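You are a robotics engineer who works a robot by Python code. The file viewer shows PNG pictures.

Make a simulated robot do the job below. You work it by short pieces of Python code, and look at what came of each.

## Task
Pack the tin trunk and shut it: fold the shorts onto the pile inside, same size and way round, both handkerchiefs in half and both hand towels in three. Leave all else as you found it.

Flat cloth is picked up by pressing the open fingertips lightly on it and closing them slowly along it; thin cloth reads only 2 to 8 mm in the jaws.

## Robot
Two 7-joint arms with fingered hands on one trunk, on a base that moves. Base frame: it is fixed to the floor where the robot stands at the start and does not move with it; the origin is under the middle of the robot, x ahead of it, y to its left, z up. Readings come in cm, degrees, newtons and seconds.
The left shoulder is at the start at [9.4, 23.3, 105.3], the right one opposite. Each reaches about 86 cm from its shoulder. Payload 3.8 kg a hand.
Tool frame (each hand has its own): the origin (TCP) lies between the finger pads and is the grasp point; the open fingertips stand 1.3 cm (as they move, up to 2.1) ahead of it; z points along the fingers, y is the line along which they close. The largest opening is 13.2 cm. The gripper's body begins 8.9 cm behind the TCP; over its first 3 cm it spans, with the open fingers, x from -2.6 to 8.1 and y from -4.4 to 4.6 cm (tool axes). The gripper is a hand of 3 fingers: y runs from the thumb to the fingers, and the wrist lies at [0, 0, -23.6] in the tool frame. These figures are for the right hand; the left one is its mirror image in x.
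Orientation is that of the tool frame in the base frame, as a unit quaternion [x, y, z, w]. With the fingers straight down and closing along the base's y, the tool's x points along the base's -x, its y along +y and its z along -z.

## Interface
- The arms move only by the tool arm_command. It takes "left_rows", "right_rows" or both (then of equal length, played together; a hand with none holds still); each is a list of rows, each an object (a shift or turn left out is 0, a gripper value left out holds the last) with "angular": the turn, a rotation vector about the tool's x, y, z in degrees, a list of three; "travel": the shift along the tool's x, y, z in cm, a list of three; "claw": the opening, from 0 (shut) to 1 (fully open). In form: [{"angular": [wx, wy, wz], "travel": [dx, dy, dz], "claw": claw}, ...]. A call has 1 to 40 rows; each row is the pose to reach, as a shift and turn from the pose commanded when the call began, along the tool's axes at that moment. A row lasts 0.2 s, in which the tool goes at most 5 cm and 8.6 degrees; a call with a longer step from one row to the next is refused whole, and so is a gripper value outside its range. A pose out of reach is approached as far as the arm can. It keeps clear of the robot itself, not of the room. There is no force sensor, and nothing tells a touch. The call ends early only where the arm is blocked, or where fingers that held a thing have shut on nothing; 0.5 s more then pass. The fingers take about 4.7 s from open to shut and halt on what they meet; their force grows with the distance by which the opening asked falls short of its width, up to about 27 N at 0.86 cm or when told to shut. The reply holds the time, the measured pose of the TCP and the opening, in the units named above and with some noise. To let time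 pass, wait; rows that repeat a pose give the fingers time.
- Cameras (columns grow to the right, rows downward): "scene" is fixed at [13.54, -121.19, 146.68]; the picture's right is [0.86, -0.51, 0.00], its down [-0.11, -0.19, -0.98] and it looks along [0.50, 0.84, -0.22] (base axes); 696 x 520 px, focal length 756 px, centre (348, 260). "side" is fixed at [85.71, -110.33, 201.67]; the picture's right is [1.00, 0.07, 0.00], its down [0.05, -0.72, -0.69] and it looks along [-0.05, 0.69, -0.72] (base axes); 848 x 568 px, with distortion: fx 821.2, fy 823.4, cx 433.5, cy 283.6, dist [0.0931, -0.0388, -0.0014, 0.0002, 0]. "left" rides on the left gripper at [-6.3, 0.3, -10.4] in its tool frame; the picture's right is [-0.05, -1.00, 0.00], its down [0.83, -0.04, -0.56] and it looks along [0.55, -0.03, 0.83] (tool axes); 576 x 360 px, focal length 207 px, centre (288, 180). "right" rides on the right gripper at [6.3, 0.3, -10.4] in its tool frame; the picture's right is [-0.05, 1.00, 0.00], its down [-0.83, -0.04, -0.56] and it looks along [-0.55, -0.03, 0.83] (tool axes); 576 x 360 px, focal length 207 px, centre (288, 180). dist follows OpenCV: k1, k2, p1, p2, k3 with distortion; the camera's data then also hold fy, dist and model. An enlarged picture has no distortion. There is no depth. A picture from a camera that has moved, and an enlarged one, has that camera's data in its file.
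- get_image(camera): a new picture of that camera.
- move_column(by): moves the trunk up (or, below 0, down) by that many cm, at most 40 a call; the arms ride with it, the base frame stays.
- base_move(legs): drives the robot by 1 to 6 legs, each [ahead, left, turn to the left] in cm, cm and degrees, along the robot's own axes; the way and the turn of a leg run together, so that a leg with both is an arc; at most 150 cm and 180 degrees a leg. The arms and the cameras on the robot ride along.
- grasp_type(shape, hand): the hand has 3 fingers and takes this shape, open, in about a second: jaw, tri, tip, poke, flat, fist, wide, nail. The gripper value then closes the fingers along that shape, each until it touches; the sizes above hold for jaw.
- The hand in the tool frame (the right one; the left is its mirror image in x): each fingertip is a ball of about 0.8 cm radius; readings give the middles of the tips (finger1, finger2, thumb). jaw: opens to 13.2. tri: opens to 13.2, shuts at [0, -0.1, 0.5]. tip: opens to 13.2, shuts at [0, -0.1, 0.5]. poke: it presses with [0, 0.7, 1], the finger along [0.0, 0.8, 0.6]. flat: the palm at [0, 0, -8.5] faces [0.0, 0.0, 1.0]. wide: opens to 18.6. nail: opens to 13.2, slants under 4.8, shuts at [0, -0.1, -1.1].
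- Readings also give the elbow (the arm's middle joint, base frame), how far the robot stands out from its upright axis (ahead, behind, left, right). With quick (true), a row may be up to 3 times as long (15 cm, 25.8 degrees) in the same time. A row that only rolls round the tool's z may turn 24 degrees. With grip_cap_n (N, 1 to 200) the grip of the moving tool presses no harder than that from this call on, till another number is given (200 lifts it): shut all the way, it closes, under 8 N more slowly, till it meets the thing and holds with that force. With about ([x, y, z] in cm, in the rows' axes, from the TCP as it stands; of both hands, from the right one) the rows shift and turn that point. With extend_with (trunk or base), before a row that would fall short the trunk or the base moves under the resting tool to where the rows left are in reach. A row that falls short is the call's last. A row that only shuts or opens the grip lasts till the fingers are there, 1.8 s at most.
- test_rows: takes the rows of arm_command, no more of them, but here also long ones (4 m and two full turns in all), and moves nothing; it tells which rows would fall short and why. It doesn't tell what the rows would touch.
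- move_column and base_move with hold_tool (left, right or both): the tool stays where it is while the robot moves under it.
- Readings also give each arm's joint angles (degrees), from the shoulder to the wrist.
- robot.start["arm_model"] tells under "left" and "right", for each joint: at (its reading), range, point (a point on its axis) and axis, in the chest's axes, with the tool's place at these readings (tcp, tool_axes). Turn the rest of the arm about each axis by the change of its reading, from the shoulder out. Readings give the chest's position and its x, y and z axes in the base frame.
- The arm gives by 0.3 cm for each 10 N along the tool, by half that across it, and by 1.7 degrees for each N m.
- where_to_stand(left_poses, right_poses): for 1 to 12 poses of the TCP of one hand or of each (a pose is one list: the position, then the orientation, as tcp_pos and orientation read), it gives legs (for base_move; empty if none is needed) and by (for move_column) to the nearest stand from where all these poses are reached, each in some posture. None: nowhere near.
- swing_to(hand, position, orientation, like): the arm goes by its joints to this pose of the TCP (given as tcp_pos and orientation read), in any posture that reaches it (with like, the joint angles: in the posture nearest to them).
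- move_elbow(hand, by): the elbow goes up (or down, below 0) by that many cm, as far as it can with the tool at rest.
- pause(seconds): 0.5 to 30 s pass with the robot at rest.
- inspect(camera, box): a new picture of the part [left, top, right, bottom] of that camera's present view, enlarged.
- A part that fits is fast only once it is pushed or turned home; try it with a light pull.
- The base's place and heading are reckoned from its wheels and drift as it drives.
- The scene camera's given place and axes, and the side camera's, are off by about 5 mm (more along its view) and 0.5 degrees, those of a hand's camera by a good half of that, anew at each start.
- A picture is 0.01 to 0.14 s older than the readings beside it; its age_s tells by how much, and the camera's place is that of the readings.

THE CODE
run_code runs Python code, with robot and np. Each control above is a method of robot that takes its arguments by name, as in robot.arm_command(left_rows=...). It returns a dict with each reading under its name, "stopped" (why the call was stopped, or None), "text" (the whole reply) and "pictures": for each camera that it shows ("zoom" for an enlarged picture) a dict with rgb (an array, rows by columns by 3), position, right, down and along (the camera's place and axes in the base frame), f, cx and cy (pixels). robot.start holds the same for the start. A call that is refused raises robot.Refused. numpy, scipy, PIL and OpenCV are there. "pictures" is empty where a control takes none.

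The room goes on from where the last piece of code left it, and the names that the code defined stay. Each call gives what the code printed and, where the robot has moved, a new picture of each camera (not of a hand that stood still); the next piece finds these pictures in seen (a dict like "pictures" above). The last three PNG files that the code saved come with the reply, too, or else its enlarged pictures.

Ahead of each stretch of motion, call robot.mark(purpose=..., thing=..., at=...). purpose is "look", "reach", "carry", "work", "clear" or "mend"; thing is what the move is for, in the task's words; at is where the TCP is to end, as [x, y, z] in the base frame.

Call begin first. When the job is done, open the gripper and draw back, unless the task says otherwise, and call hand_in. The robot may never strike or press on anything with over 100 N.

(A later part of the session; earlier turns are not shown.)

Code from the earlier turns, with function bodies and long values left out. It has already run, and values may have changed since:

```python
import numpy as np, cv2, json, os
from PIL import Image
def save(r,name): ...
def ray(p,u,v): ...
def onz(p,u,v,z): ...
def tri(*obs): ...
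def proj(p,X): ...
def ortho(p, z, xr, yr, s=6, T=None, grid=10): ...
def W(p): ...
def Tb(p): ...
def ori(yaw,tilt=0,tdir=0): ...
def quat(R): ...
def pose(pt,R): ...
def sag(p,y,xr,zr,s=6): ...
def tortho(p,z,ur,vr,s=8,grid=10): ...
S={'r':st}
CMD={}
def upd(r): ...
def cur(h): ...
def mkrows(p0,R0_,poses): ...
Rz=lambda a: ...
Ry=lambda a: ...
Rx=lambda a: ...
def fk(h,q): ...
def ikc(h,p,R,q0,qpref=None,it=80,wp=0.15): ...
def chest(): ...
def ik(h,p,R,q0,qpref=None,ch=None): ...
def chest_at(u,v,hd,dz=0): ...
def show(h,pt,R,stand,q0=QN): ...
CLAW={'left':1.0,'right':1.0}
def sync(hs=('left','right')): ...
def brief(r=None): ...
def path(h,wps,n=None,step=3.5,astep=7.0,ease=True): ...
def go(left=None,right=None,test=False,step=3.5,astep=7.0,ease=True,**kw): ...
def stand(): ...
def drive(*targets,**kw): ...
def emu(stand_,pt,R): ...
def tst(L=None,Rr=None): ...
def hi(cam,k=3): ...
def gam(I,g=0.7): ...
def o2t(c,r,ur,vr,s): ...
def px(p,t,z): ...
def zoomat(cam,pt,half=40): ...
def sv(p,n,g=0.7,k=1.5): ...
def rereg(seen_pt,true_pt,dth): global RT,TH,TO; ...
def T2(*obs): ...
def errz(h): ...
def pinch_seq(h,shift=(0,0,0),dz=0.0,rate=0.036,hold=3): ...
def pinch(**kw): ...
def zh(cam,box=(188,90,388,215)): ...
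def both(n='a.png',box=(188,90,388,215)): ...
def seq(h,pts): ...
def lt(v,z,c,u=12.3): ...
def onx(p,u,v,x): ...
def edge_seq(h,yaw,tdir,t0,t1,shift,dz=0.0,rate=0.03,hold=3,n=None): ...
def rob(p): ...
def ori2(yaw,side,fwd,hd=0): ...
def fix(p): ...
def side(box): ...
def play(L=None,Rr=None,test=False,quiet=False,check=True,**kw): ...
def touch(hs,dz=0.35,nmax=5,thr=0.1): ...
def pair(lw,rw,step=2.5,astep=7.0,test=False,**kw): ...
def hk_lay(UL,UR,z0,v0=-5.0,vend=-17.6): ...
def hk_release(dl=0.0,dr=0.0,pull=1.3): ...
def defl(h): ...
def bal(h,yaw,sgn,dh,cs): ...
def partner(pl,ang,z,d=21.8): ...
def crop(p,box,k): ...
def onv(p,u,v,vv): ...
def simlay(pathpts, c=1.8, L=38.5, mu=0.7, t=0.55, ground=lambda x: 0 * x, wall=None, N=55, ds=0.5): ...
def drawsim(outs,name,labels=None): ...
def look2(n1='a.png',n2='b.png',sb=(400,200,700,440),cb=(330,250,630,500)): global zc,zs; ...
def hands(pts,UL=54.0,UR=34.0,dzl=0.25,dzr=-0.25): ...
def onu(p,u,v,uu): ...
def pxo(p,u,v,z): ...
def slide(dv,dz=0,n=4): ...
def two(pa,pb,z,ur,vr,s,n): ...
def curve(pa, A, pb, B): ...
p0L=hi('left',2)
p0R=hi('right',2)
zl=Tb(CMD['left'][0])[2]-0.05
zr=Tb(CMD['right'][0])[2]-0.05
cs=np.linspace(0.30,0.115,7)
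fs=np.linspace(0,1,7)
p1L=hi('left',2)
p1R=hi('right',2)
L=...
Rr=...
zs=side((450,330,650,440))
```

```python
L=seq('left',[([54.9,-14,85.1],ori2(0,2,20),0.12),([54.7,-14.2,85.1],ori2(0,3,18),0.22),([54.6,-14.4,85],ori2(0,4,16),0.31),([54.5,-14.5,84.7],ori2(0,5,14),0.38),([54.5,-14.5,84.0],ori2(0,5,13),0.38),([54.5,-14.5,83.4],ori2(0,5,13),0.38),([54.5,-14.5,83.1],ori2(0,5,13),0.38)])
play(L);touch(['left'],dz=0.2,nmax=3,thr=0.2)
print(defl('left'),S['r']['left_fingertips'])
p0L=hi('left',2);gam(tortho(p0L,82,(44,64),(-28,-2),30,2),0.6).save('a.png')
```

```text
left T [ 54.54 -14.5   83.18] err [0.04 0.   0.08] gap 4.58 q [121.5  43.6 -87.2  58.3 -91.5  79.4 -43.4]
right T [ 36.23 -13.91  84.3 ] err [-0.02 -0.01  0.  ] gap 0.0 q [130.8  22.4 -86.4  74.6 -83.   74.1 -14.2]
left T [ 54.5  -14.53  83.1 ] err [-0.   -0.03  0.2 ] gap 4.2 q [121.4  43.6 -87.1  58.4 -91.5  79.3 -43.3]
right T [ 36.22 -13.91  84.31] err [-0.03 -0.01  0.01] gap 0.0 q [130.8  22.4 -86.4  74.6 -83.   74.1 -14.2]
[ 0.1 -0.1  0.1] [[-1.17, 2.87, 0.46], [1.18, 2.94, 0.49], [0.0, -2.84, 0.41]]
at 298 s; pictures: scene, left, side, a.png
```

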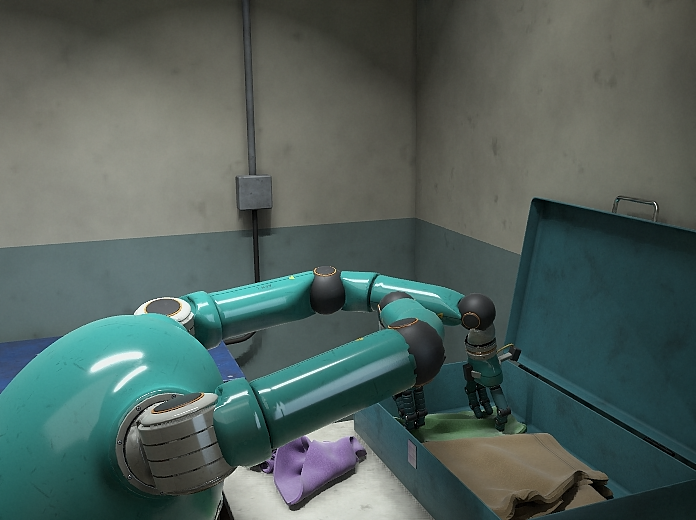

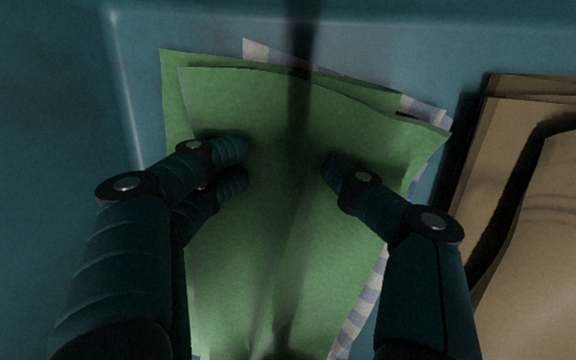

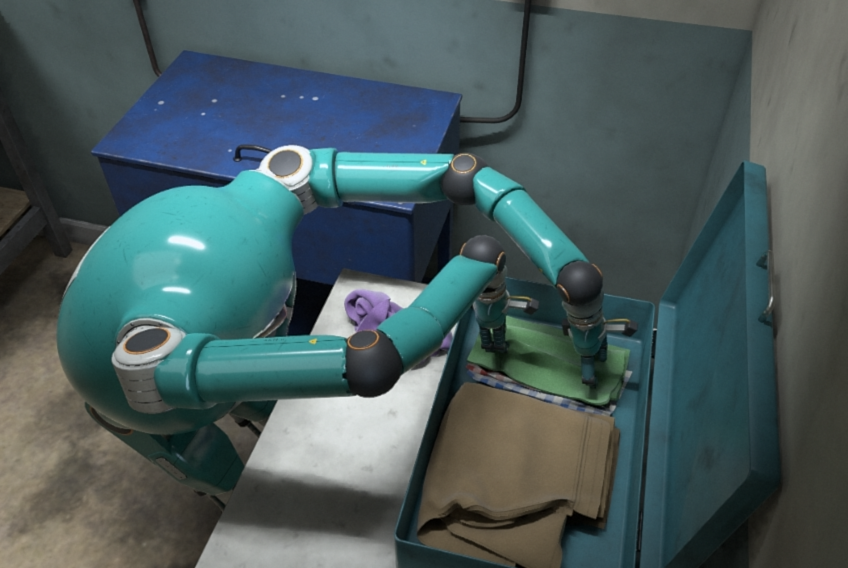

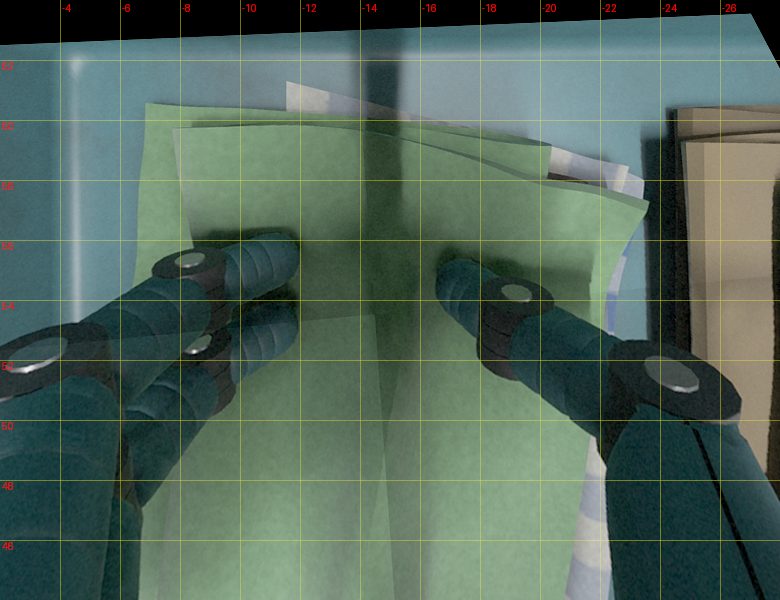

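```python
cs=[0.33,0.29,0.25,0.21,0.17,0.13,0.09,0,0,0];fs=[.1,.25,.4,.55,.7,.85,1,1,1,1]
L=seq('left',[([54.5,-14.5+0.7*f,82.9],ori2(0,5+4*f,13),c) for f,c in zip(fs,cs)]+[([54.5,-13.8,z],ori2(0,s,13),0) for z,s in((83.5,8),(84.2,6),(84.7,4))])
play(L);print(S['r']['left_fingertips'])
p1L=hi('left',2);gam(tortho(p1L,82,(44,64),(-28,-2),30,2),0.6).save('a.png');zs=side((450,330,650,440));sv(zs,'c.png',0.65,1.6)
p1R=hi('right',2);gam(tortho(p1R,82,(27,45),(-28,-2),30,2),0.6).save('b.png')
```

```text
left T [ 54.48 -13.79  84.74] err [-0.02  0.01  0.04] gap 1.78 q [122.3  45.7 -86.2  59.6 -90.7  80.2 -44.4]
right T [ 36.25 -13.9   84.3 ] err [-0.  0.  0.] gap 0.0 q [130.8  22.4 -86.4  74.6 -83.   74.1 -14.2]
[[-1.2, 1.34, 0.36], [1.18, 1.43, 0.43], [-0.05, -1.16, 0.14]]
at 301 s; pictures: scene, left, side, a.png, c.png, b.png
```

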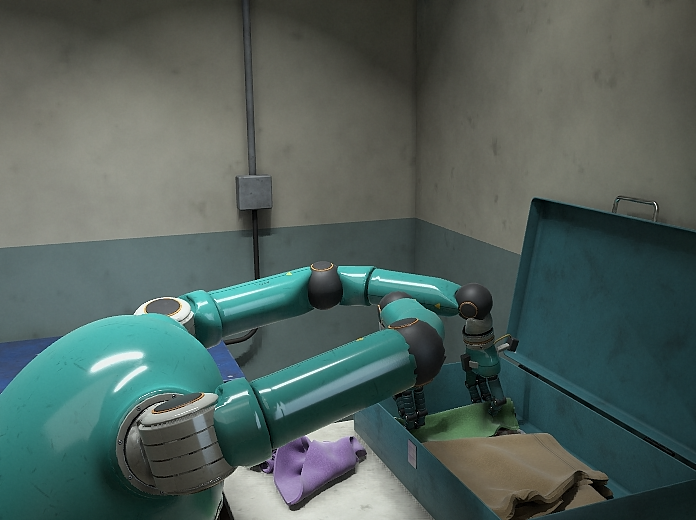

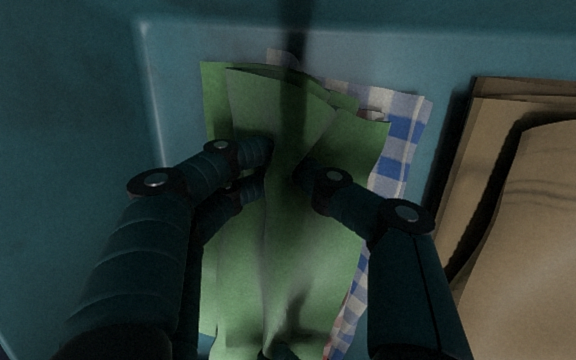

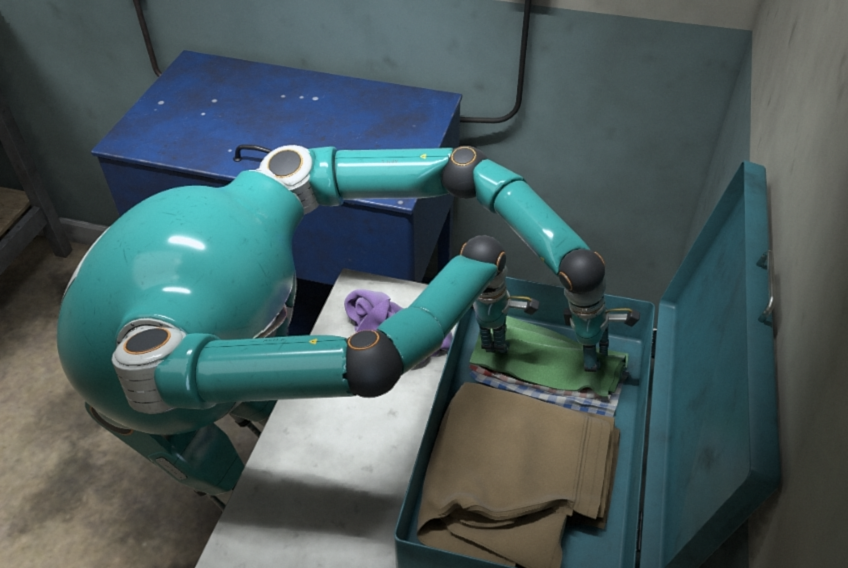

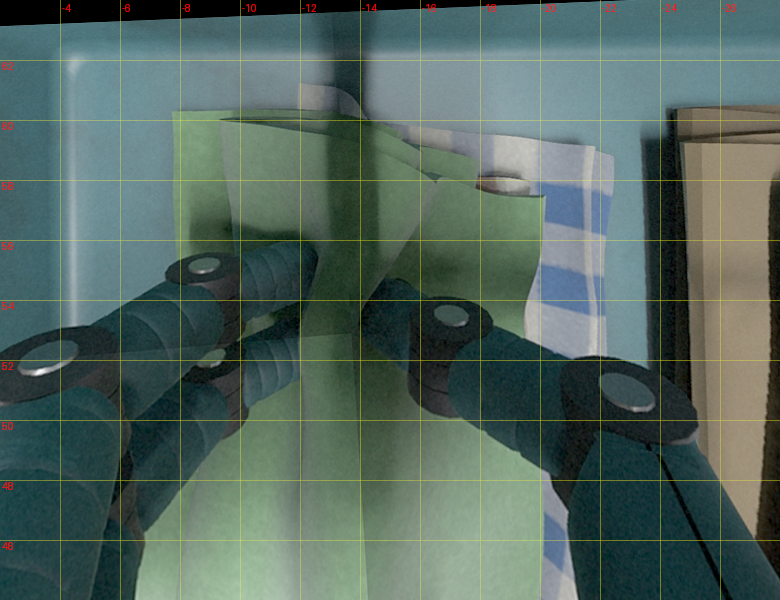

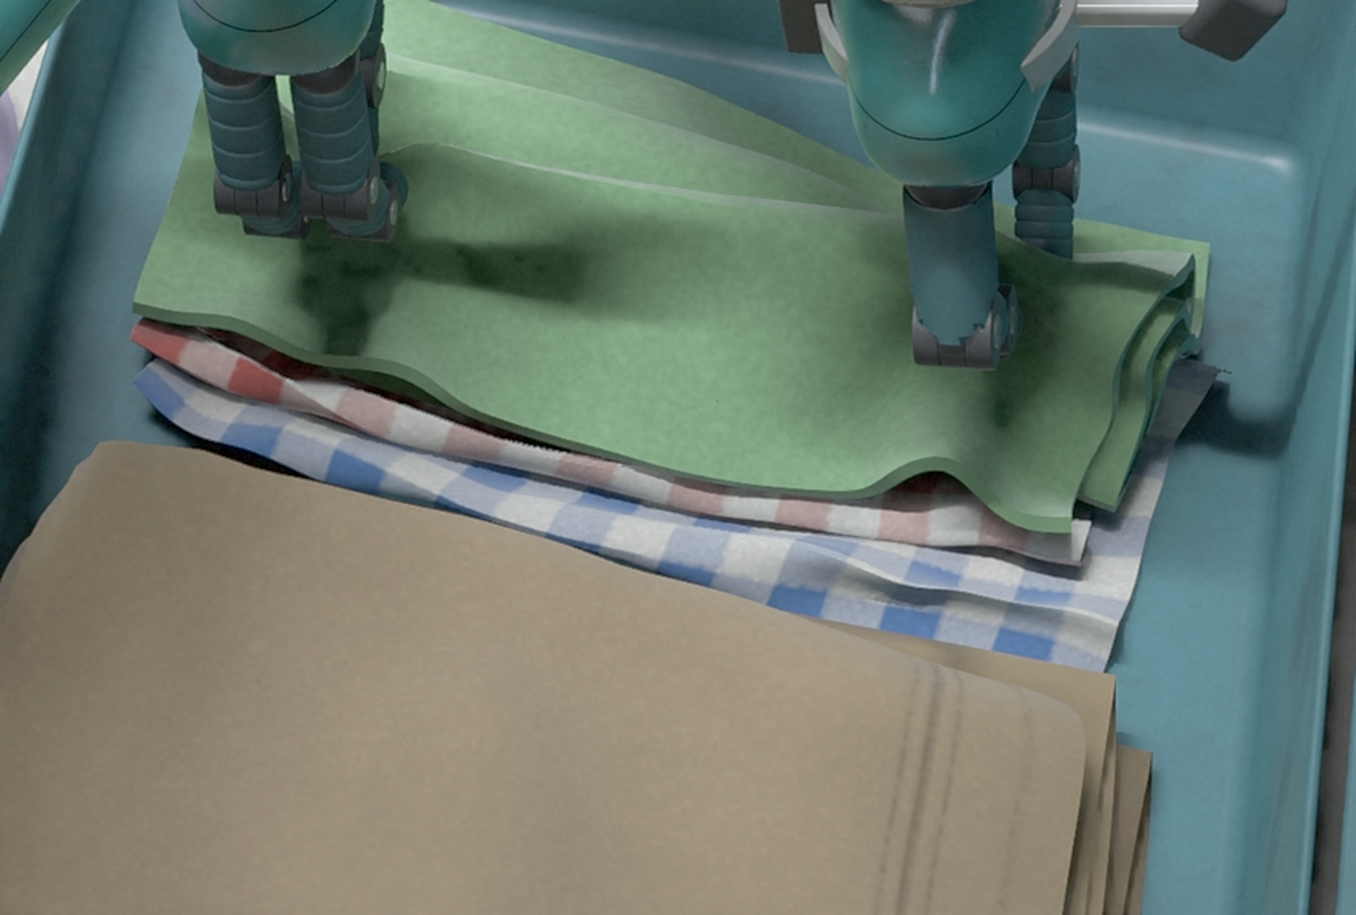

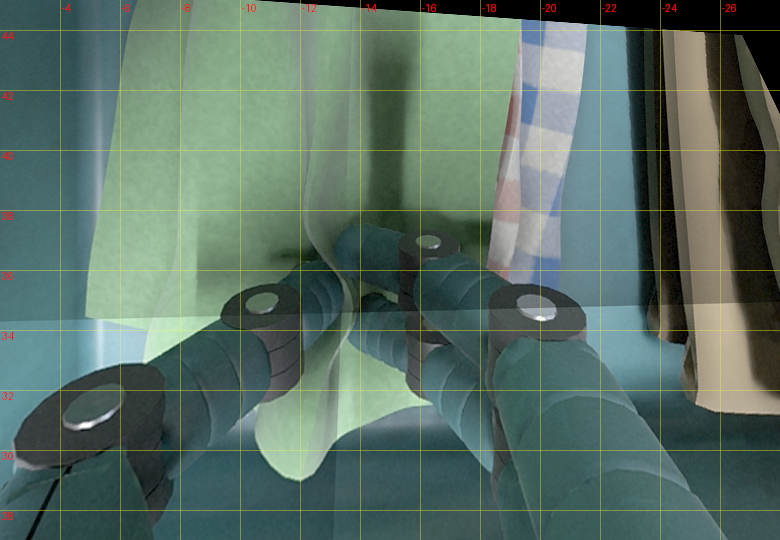

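```python
L=seq('left',[([54.5,-13.8,z],ori2(0,s,13),0) for z,s in((84.0,6),(83.3,8),(83.05,8))])
cs=[0.15,0.19,0.23,0.27,0.31,0.35,0.39,0.42,0.42];fs=np.r_[np.linspace(0,1,8),1]
L+=seq('left',[([54.5,-13.8-0.1*f,83.0+0.1*f],ori2(0,8-3*f,13),c) for f,c in zip(fs,cs)])
play(L);print(S['r']['left_fingertips'],defl('left'))
p1L=hi('left',2);gam(tortho(p1L,82,(44,64),(-28,-2),30,2),0.6).save('a.png');zs=side((450,330,650,440));sv(zs,'c.png',0.65,1.6)
```

```text
left T [ 54.55 -13.92  83.19] err [ 0.05 -0.02  0.09] gap 4.3 q [121.3  44.4 -86.9  58.7 -91.6  79.5 -43.5]
right T [ 36.24 -13.92  84.3 ] err [-0.01 -0.02  0.  ] gap 0.0 q [130.8  22.4 -86.4  74.6 -83.   74.1 -14.2]
[[-1.13, 2.43, 0.26], [1.2, 2.44, 0.25], [-0.05, -2.77, 0.22]] [-0.1 -0.  -0.2]
at 304 s; pictures: scene, left, side, a.png, c.png
```

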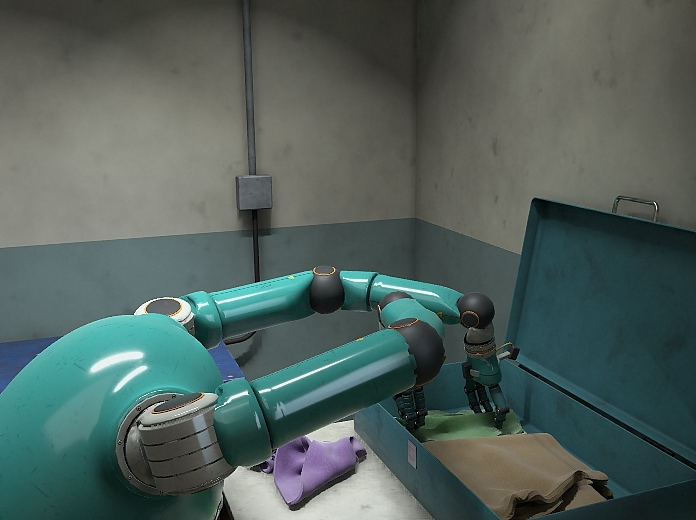

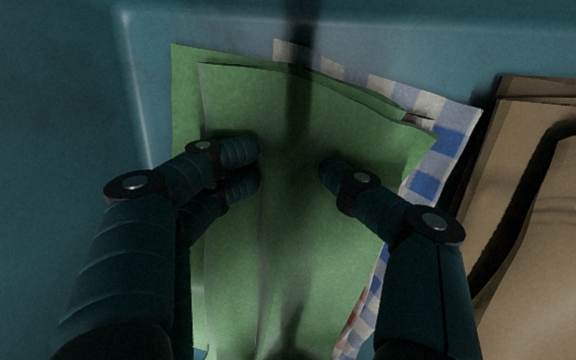

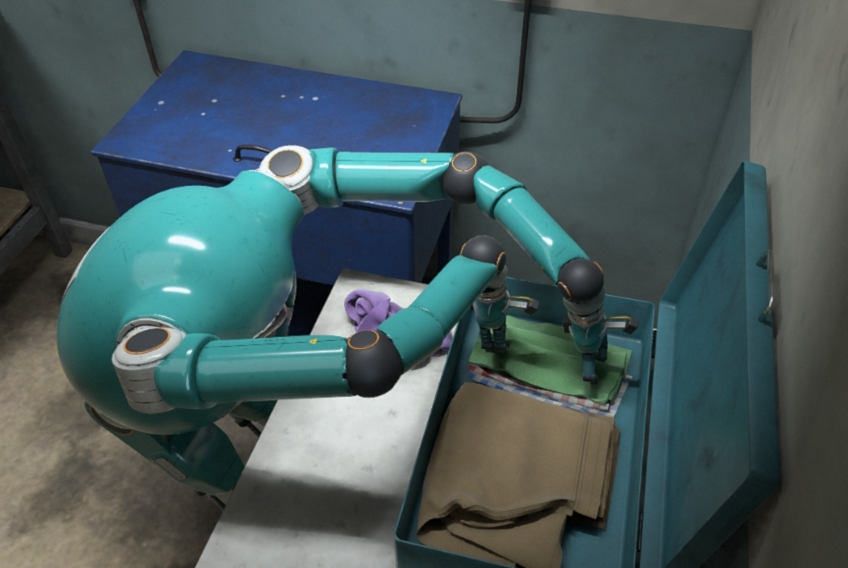

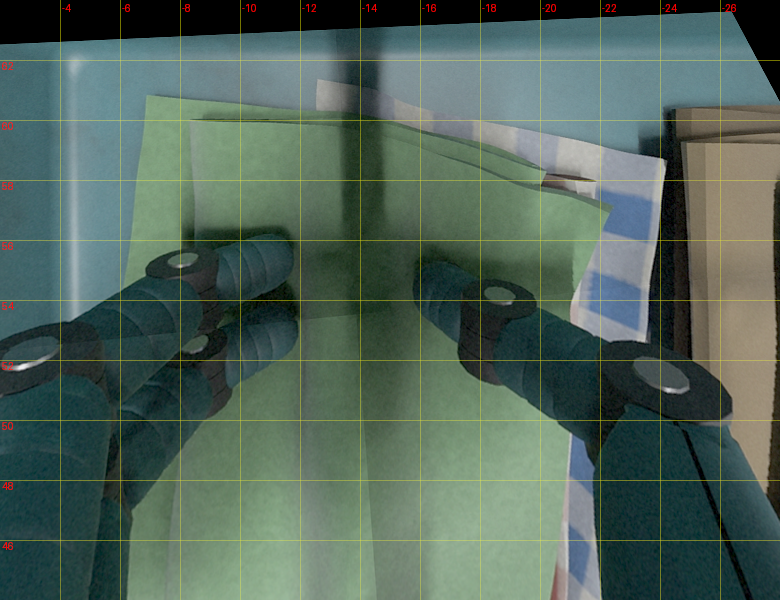

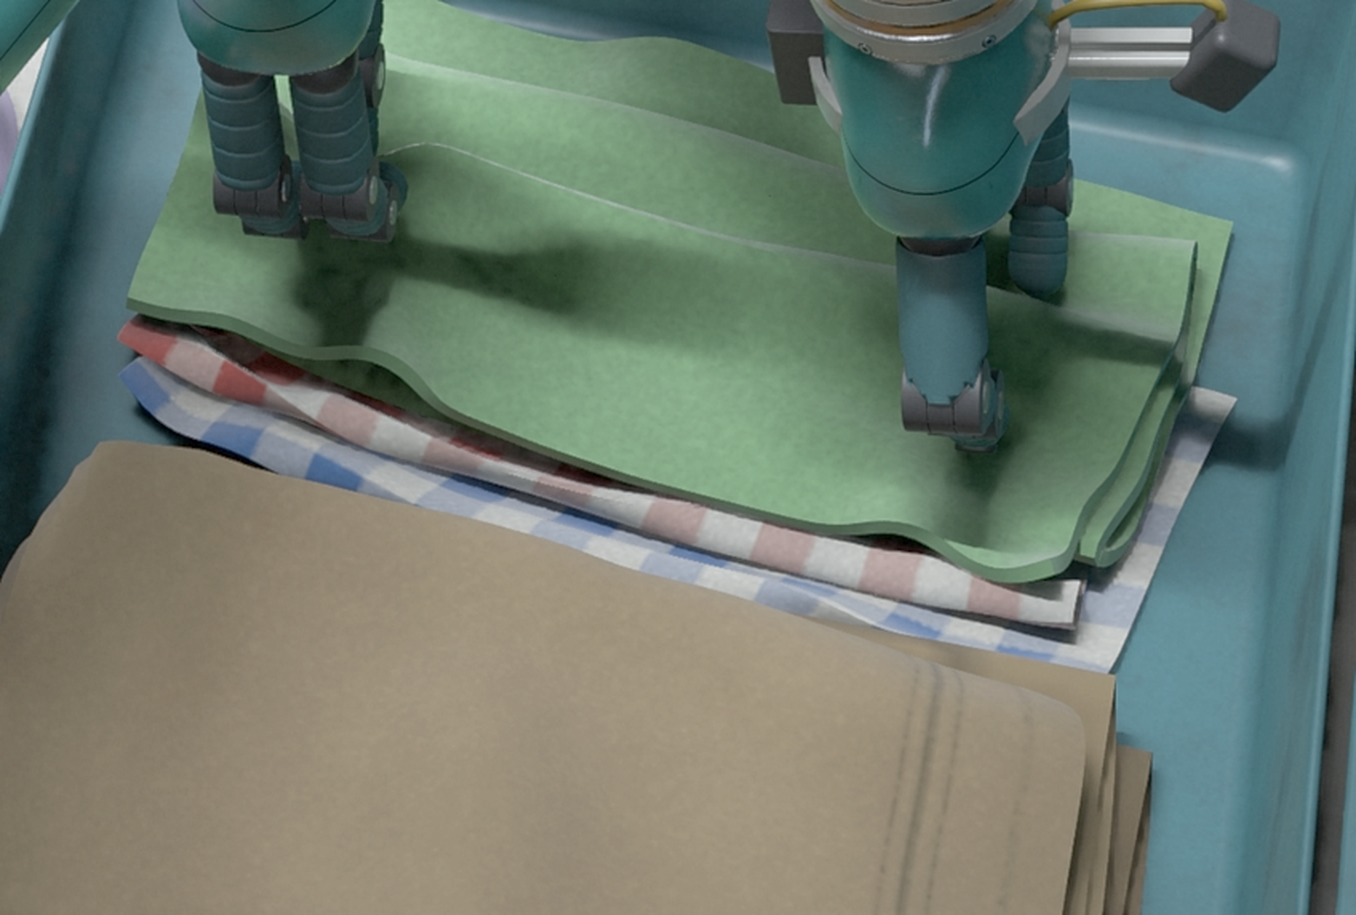

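```python
Rp=[(-13.6,83.8,7,0),(-13.2,83.2,6,0),(-12.9,82.7,5,0),(-12.9,82.6,5,0.10),(-12.5,82.6,5,0.14),(-12.2,82.6,5,0.18),(-11.9,82.65,5,0.22),(-11.6,82.65,5,0.26),(-11.3,82.7,5,0.30),(-11.3,82.7,5,0.30)]
Lp=[(-13.8,83.1,5,.42),(-13.7,83.15,6,.42),(-13.6,83.2,6.5,.42),(-13.4,83.25,7,.42),(-13.2,83.3,7.5,.42),(-13.0,83.35,8,.42),(-12.8,83.4,8,.44),(-12.6,83.4,8,.47),(-12.5,83.4,8,.48),(-12.5,83.4,8,.48)]
play(seq('left',[([54.5,v,z],ori2(0,s,13),c) for v,z,s,c in Lp]),seq('right',[([36.25,v,z],ori2(180,s,8),c) for v,z,s,c in Rp]))
print(S['r']['left_fingertips'],S['r']['right_fingertips'])
def look3():
    global p1L,p1R,zs
    p1L=hi('left',2);p1R=hi('right',2)
    gam(Image.fromarray(np.vstack([np.array(tortho(p1L,82,(44,64),(-28,-2),30,2)),np.array(tortho(p1R,82,(28,44),(-28,-2),30,2))])),0.6).save('a.png');zs=side((450,310,660,440));sv(zs,'c.png',0.65,1.5)
look3()
```

```text
left T [ 54.54 -12.45  83.53] err [0.04 0.05 0.13] gap 6.54 q [121.8  44.9 -88.   59.1 -92.7  81.1 -43.5]
right T [ 36.24 -11.27  82.76] err [-0.01  0.03  0.06] gap 3.85 q [130.7  15.5 -87.2  66.7 -83.3  75.3 -15.2]
[[-1.23, 3.92, 0.46], [1.23, 3.99, 0.47], [0.02, -4.33, 0.36]] [[1.19, 2.45, 0.38], [-1.25, 3.15, 0.48], [-0.02, -2.3, 0.31]]
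at 307 s; pictures: scene, right, left, side, a.png, c.png
```

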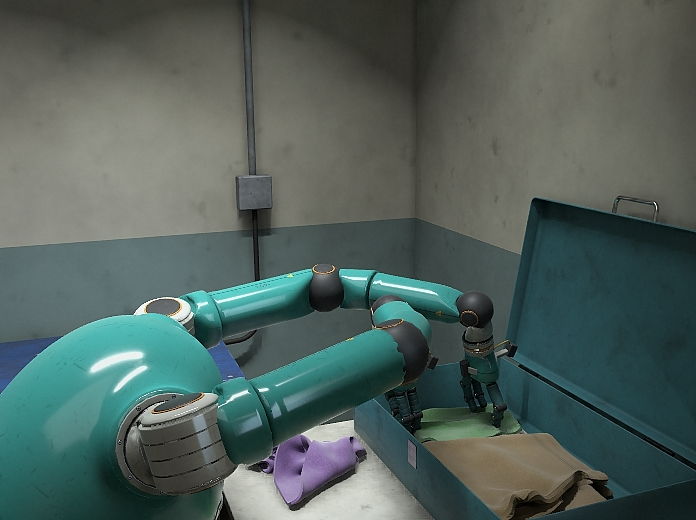

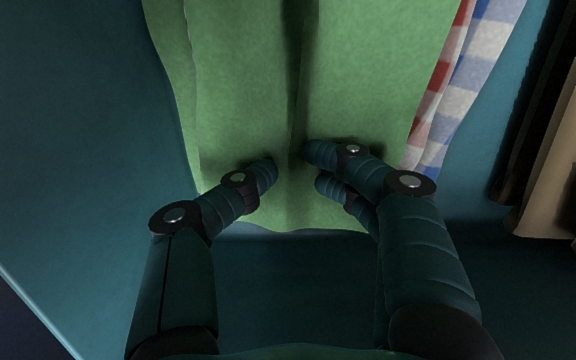

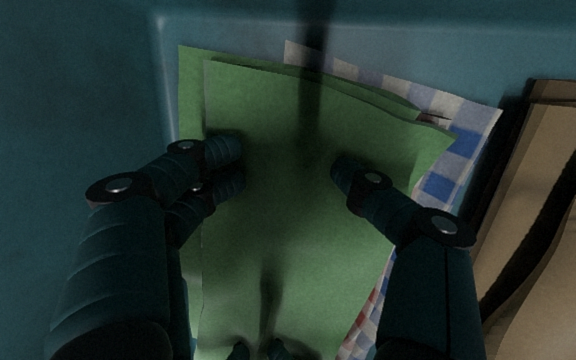

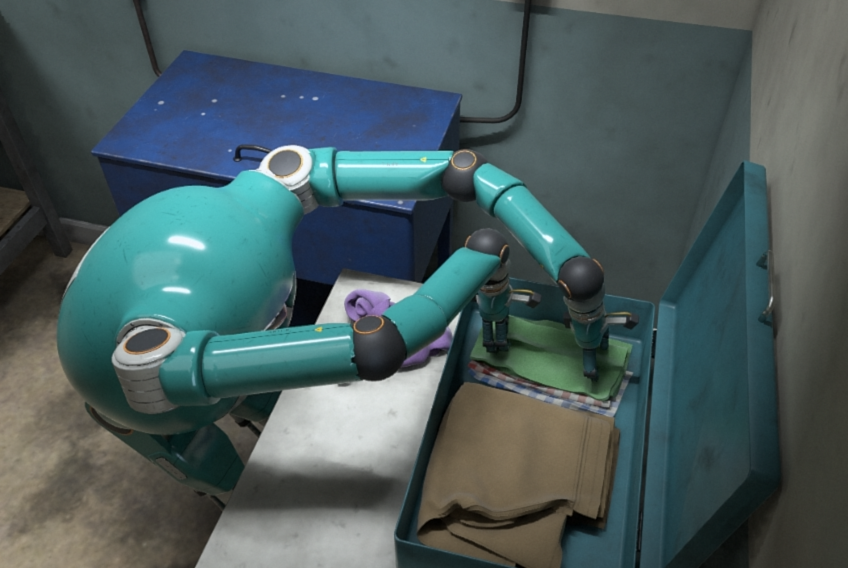

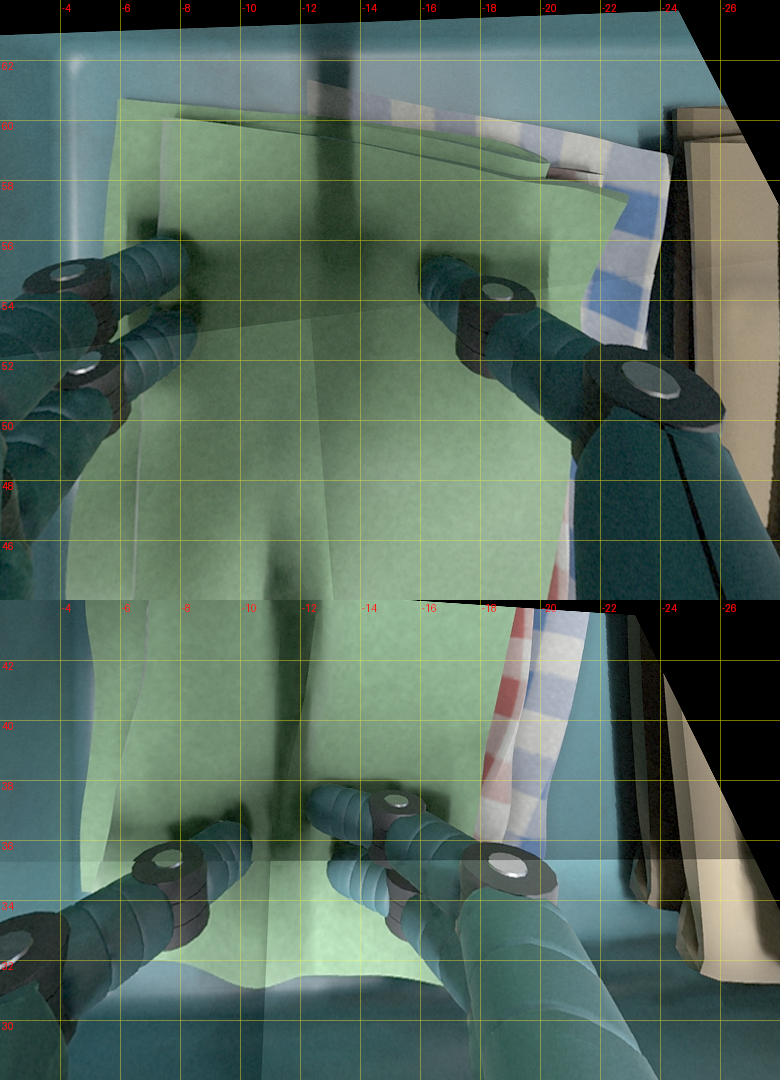

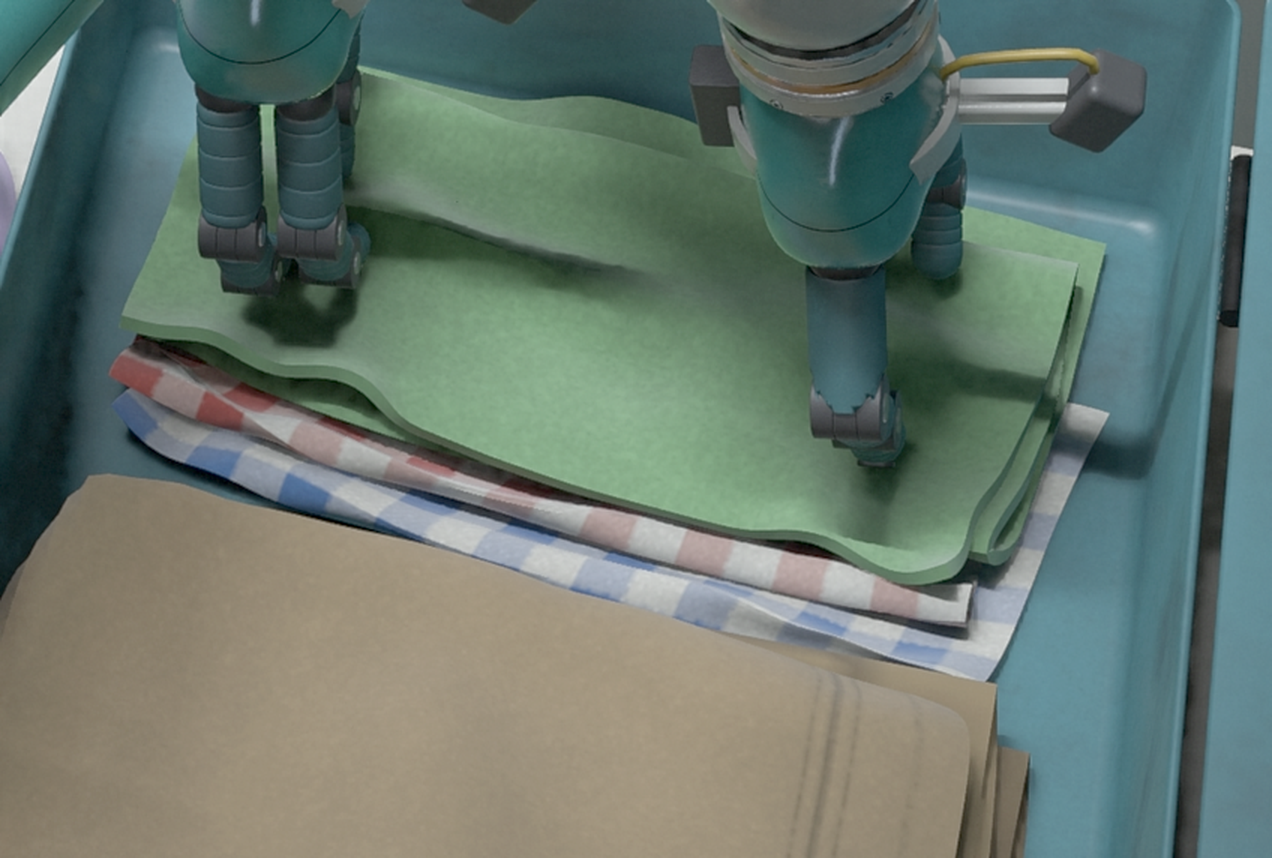

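```python
robot.mark(purpose='clear',thing='green hand towel',at=list(map(float,W([46,-12,100]))))
pair([([54.5,-12.6,86],ori2(0,6,13),.42),([53,-12.6,93],ori2(0,0,14),.38),([46,-11,100],ori2(0,-8,10),.35)],[([36.25,-11.5,85.4],ori2(180,6,8),.3),([35,-14,93],ori2(180,8,5),.3),([29,-21,99],ori2(180,8,0),.33)],step=2.6)
pL=hi('left',3);gam(tortho(pL,82.5,(25,67),(-35,2),22,5),0.6).save('a.png')
zs=side((320,250,660,440));sv(zs,'b.png',0.7,1.8)
pR=hi('right',3);sv(pR,'c.png',0.7,0.8)
```

```text
left T [ 46.03 -10.95  99.96] err [ 0.03  0.05 -0.04] gap 4.69 q [131.1  65.3 -76.7  79.4 -76.3  90.6 -42. ]
right T [ 28.99 -21.04  98.99] err [-0.01 -0.04 -0.01] gap 4.3 q [138.5  38.8 -74.3  88.8 -67.2  89.7 -11. ]
at 310 s; pictures: scene, right, left, side, a.png, b.png, c.png
```

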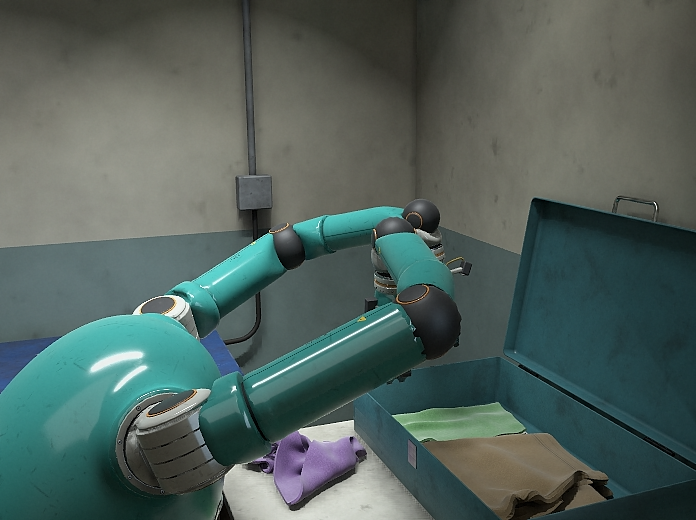

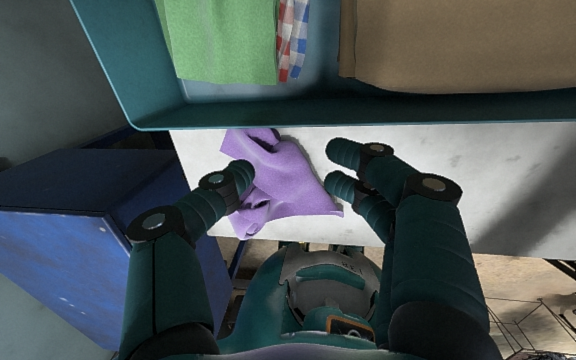

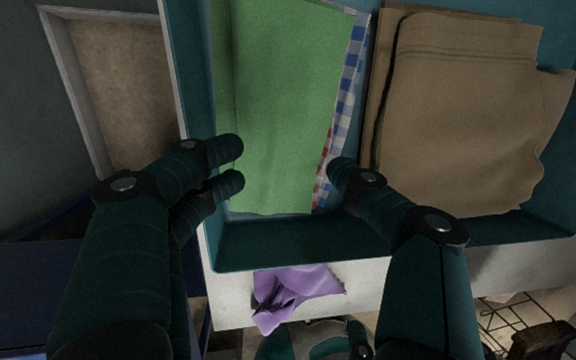

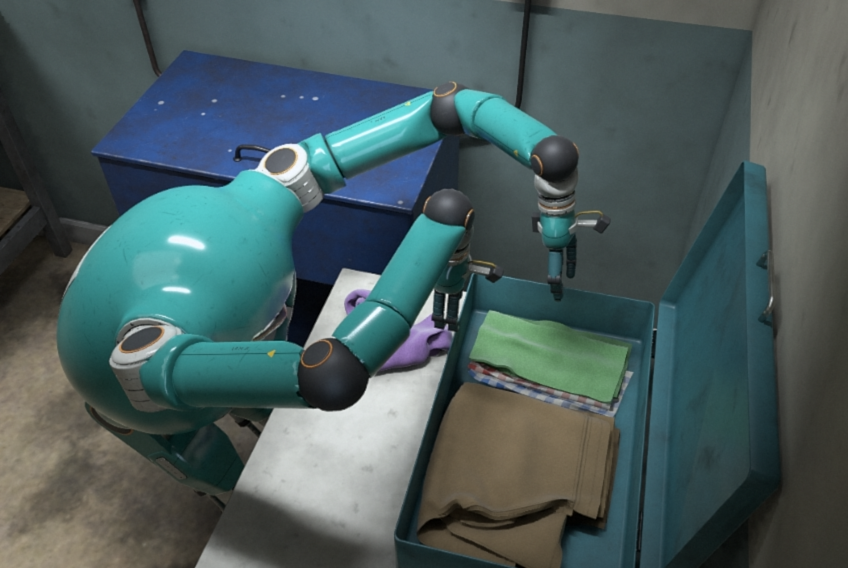

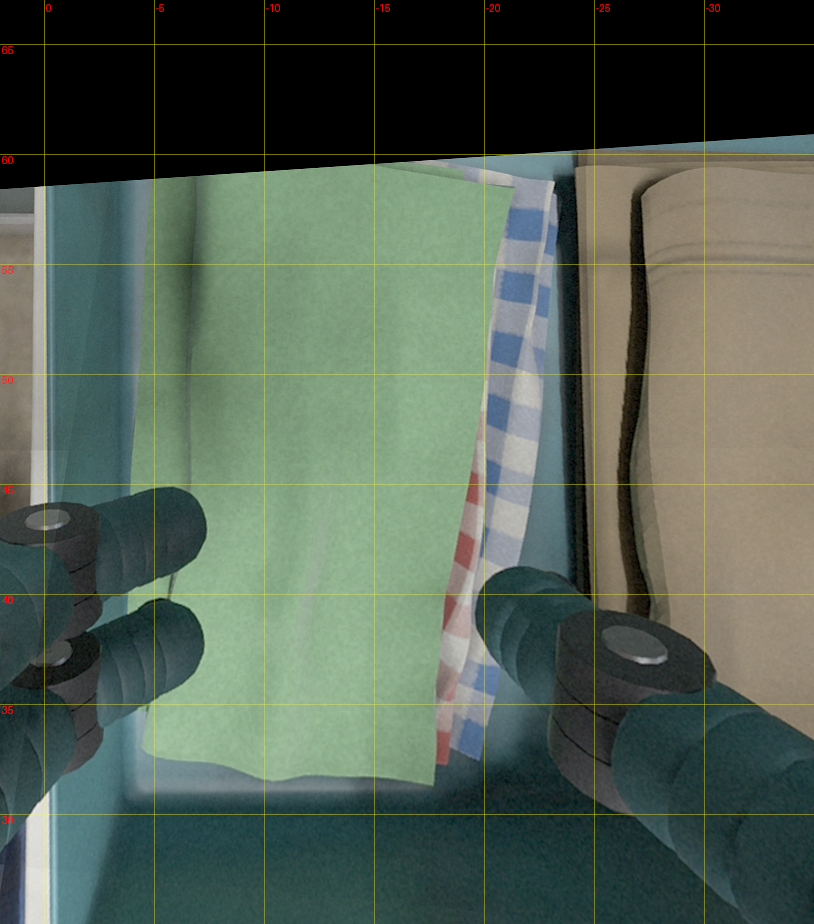

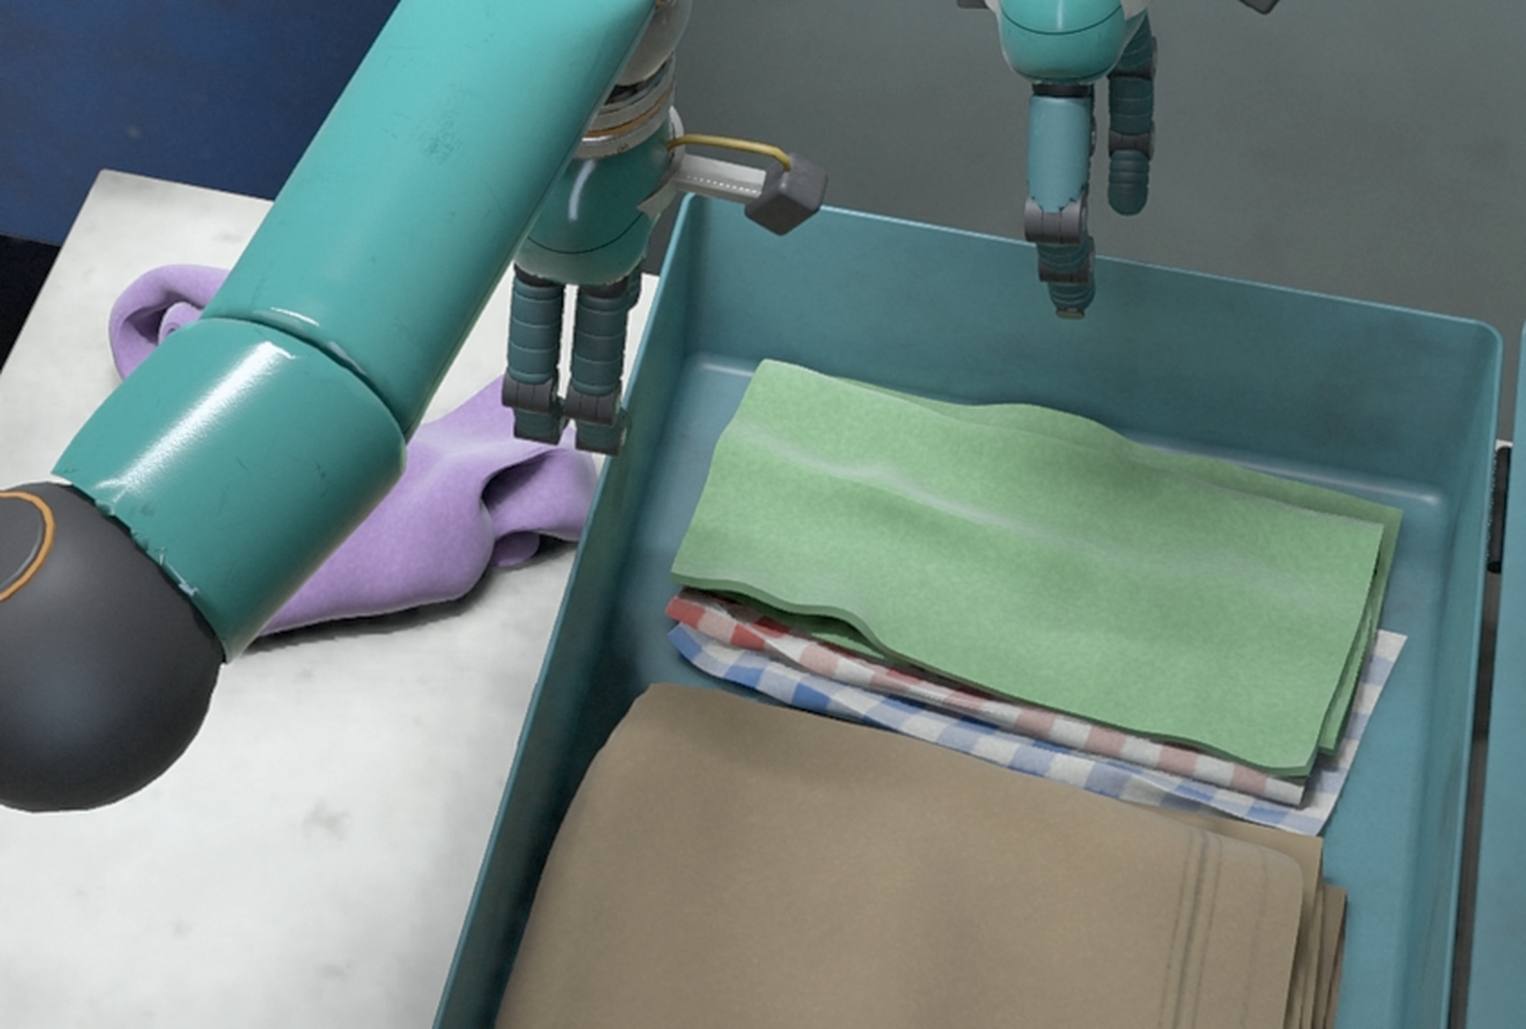

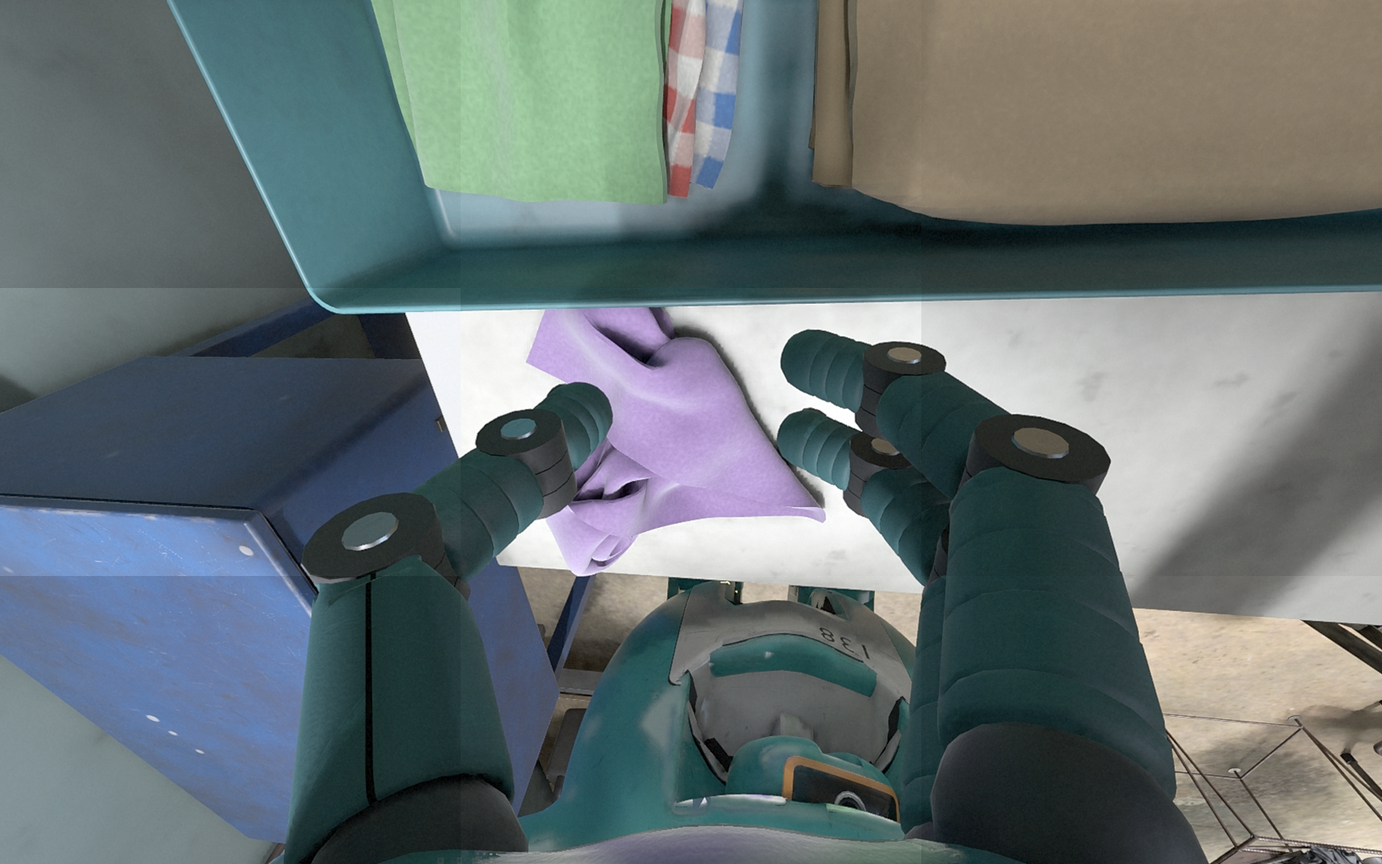

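```python
zc=fix(robot.inspect(camera='scene',box=[235,410,375,515])['pictures']['zoom']);sv(zc,'a.png',0.9,1.8)
zr=zh('right',(200,115,360,250));sv(zr,'b.png',0.9,2)
zl=zh('left',(235,255,355,345));sv(zl,'c.png',0.9,2)
```

```text
at 310 s; pictures: a.png, b.png, c.png
```

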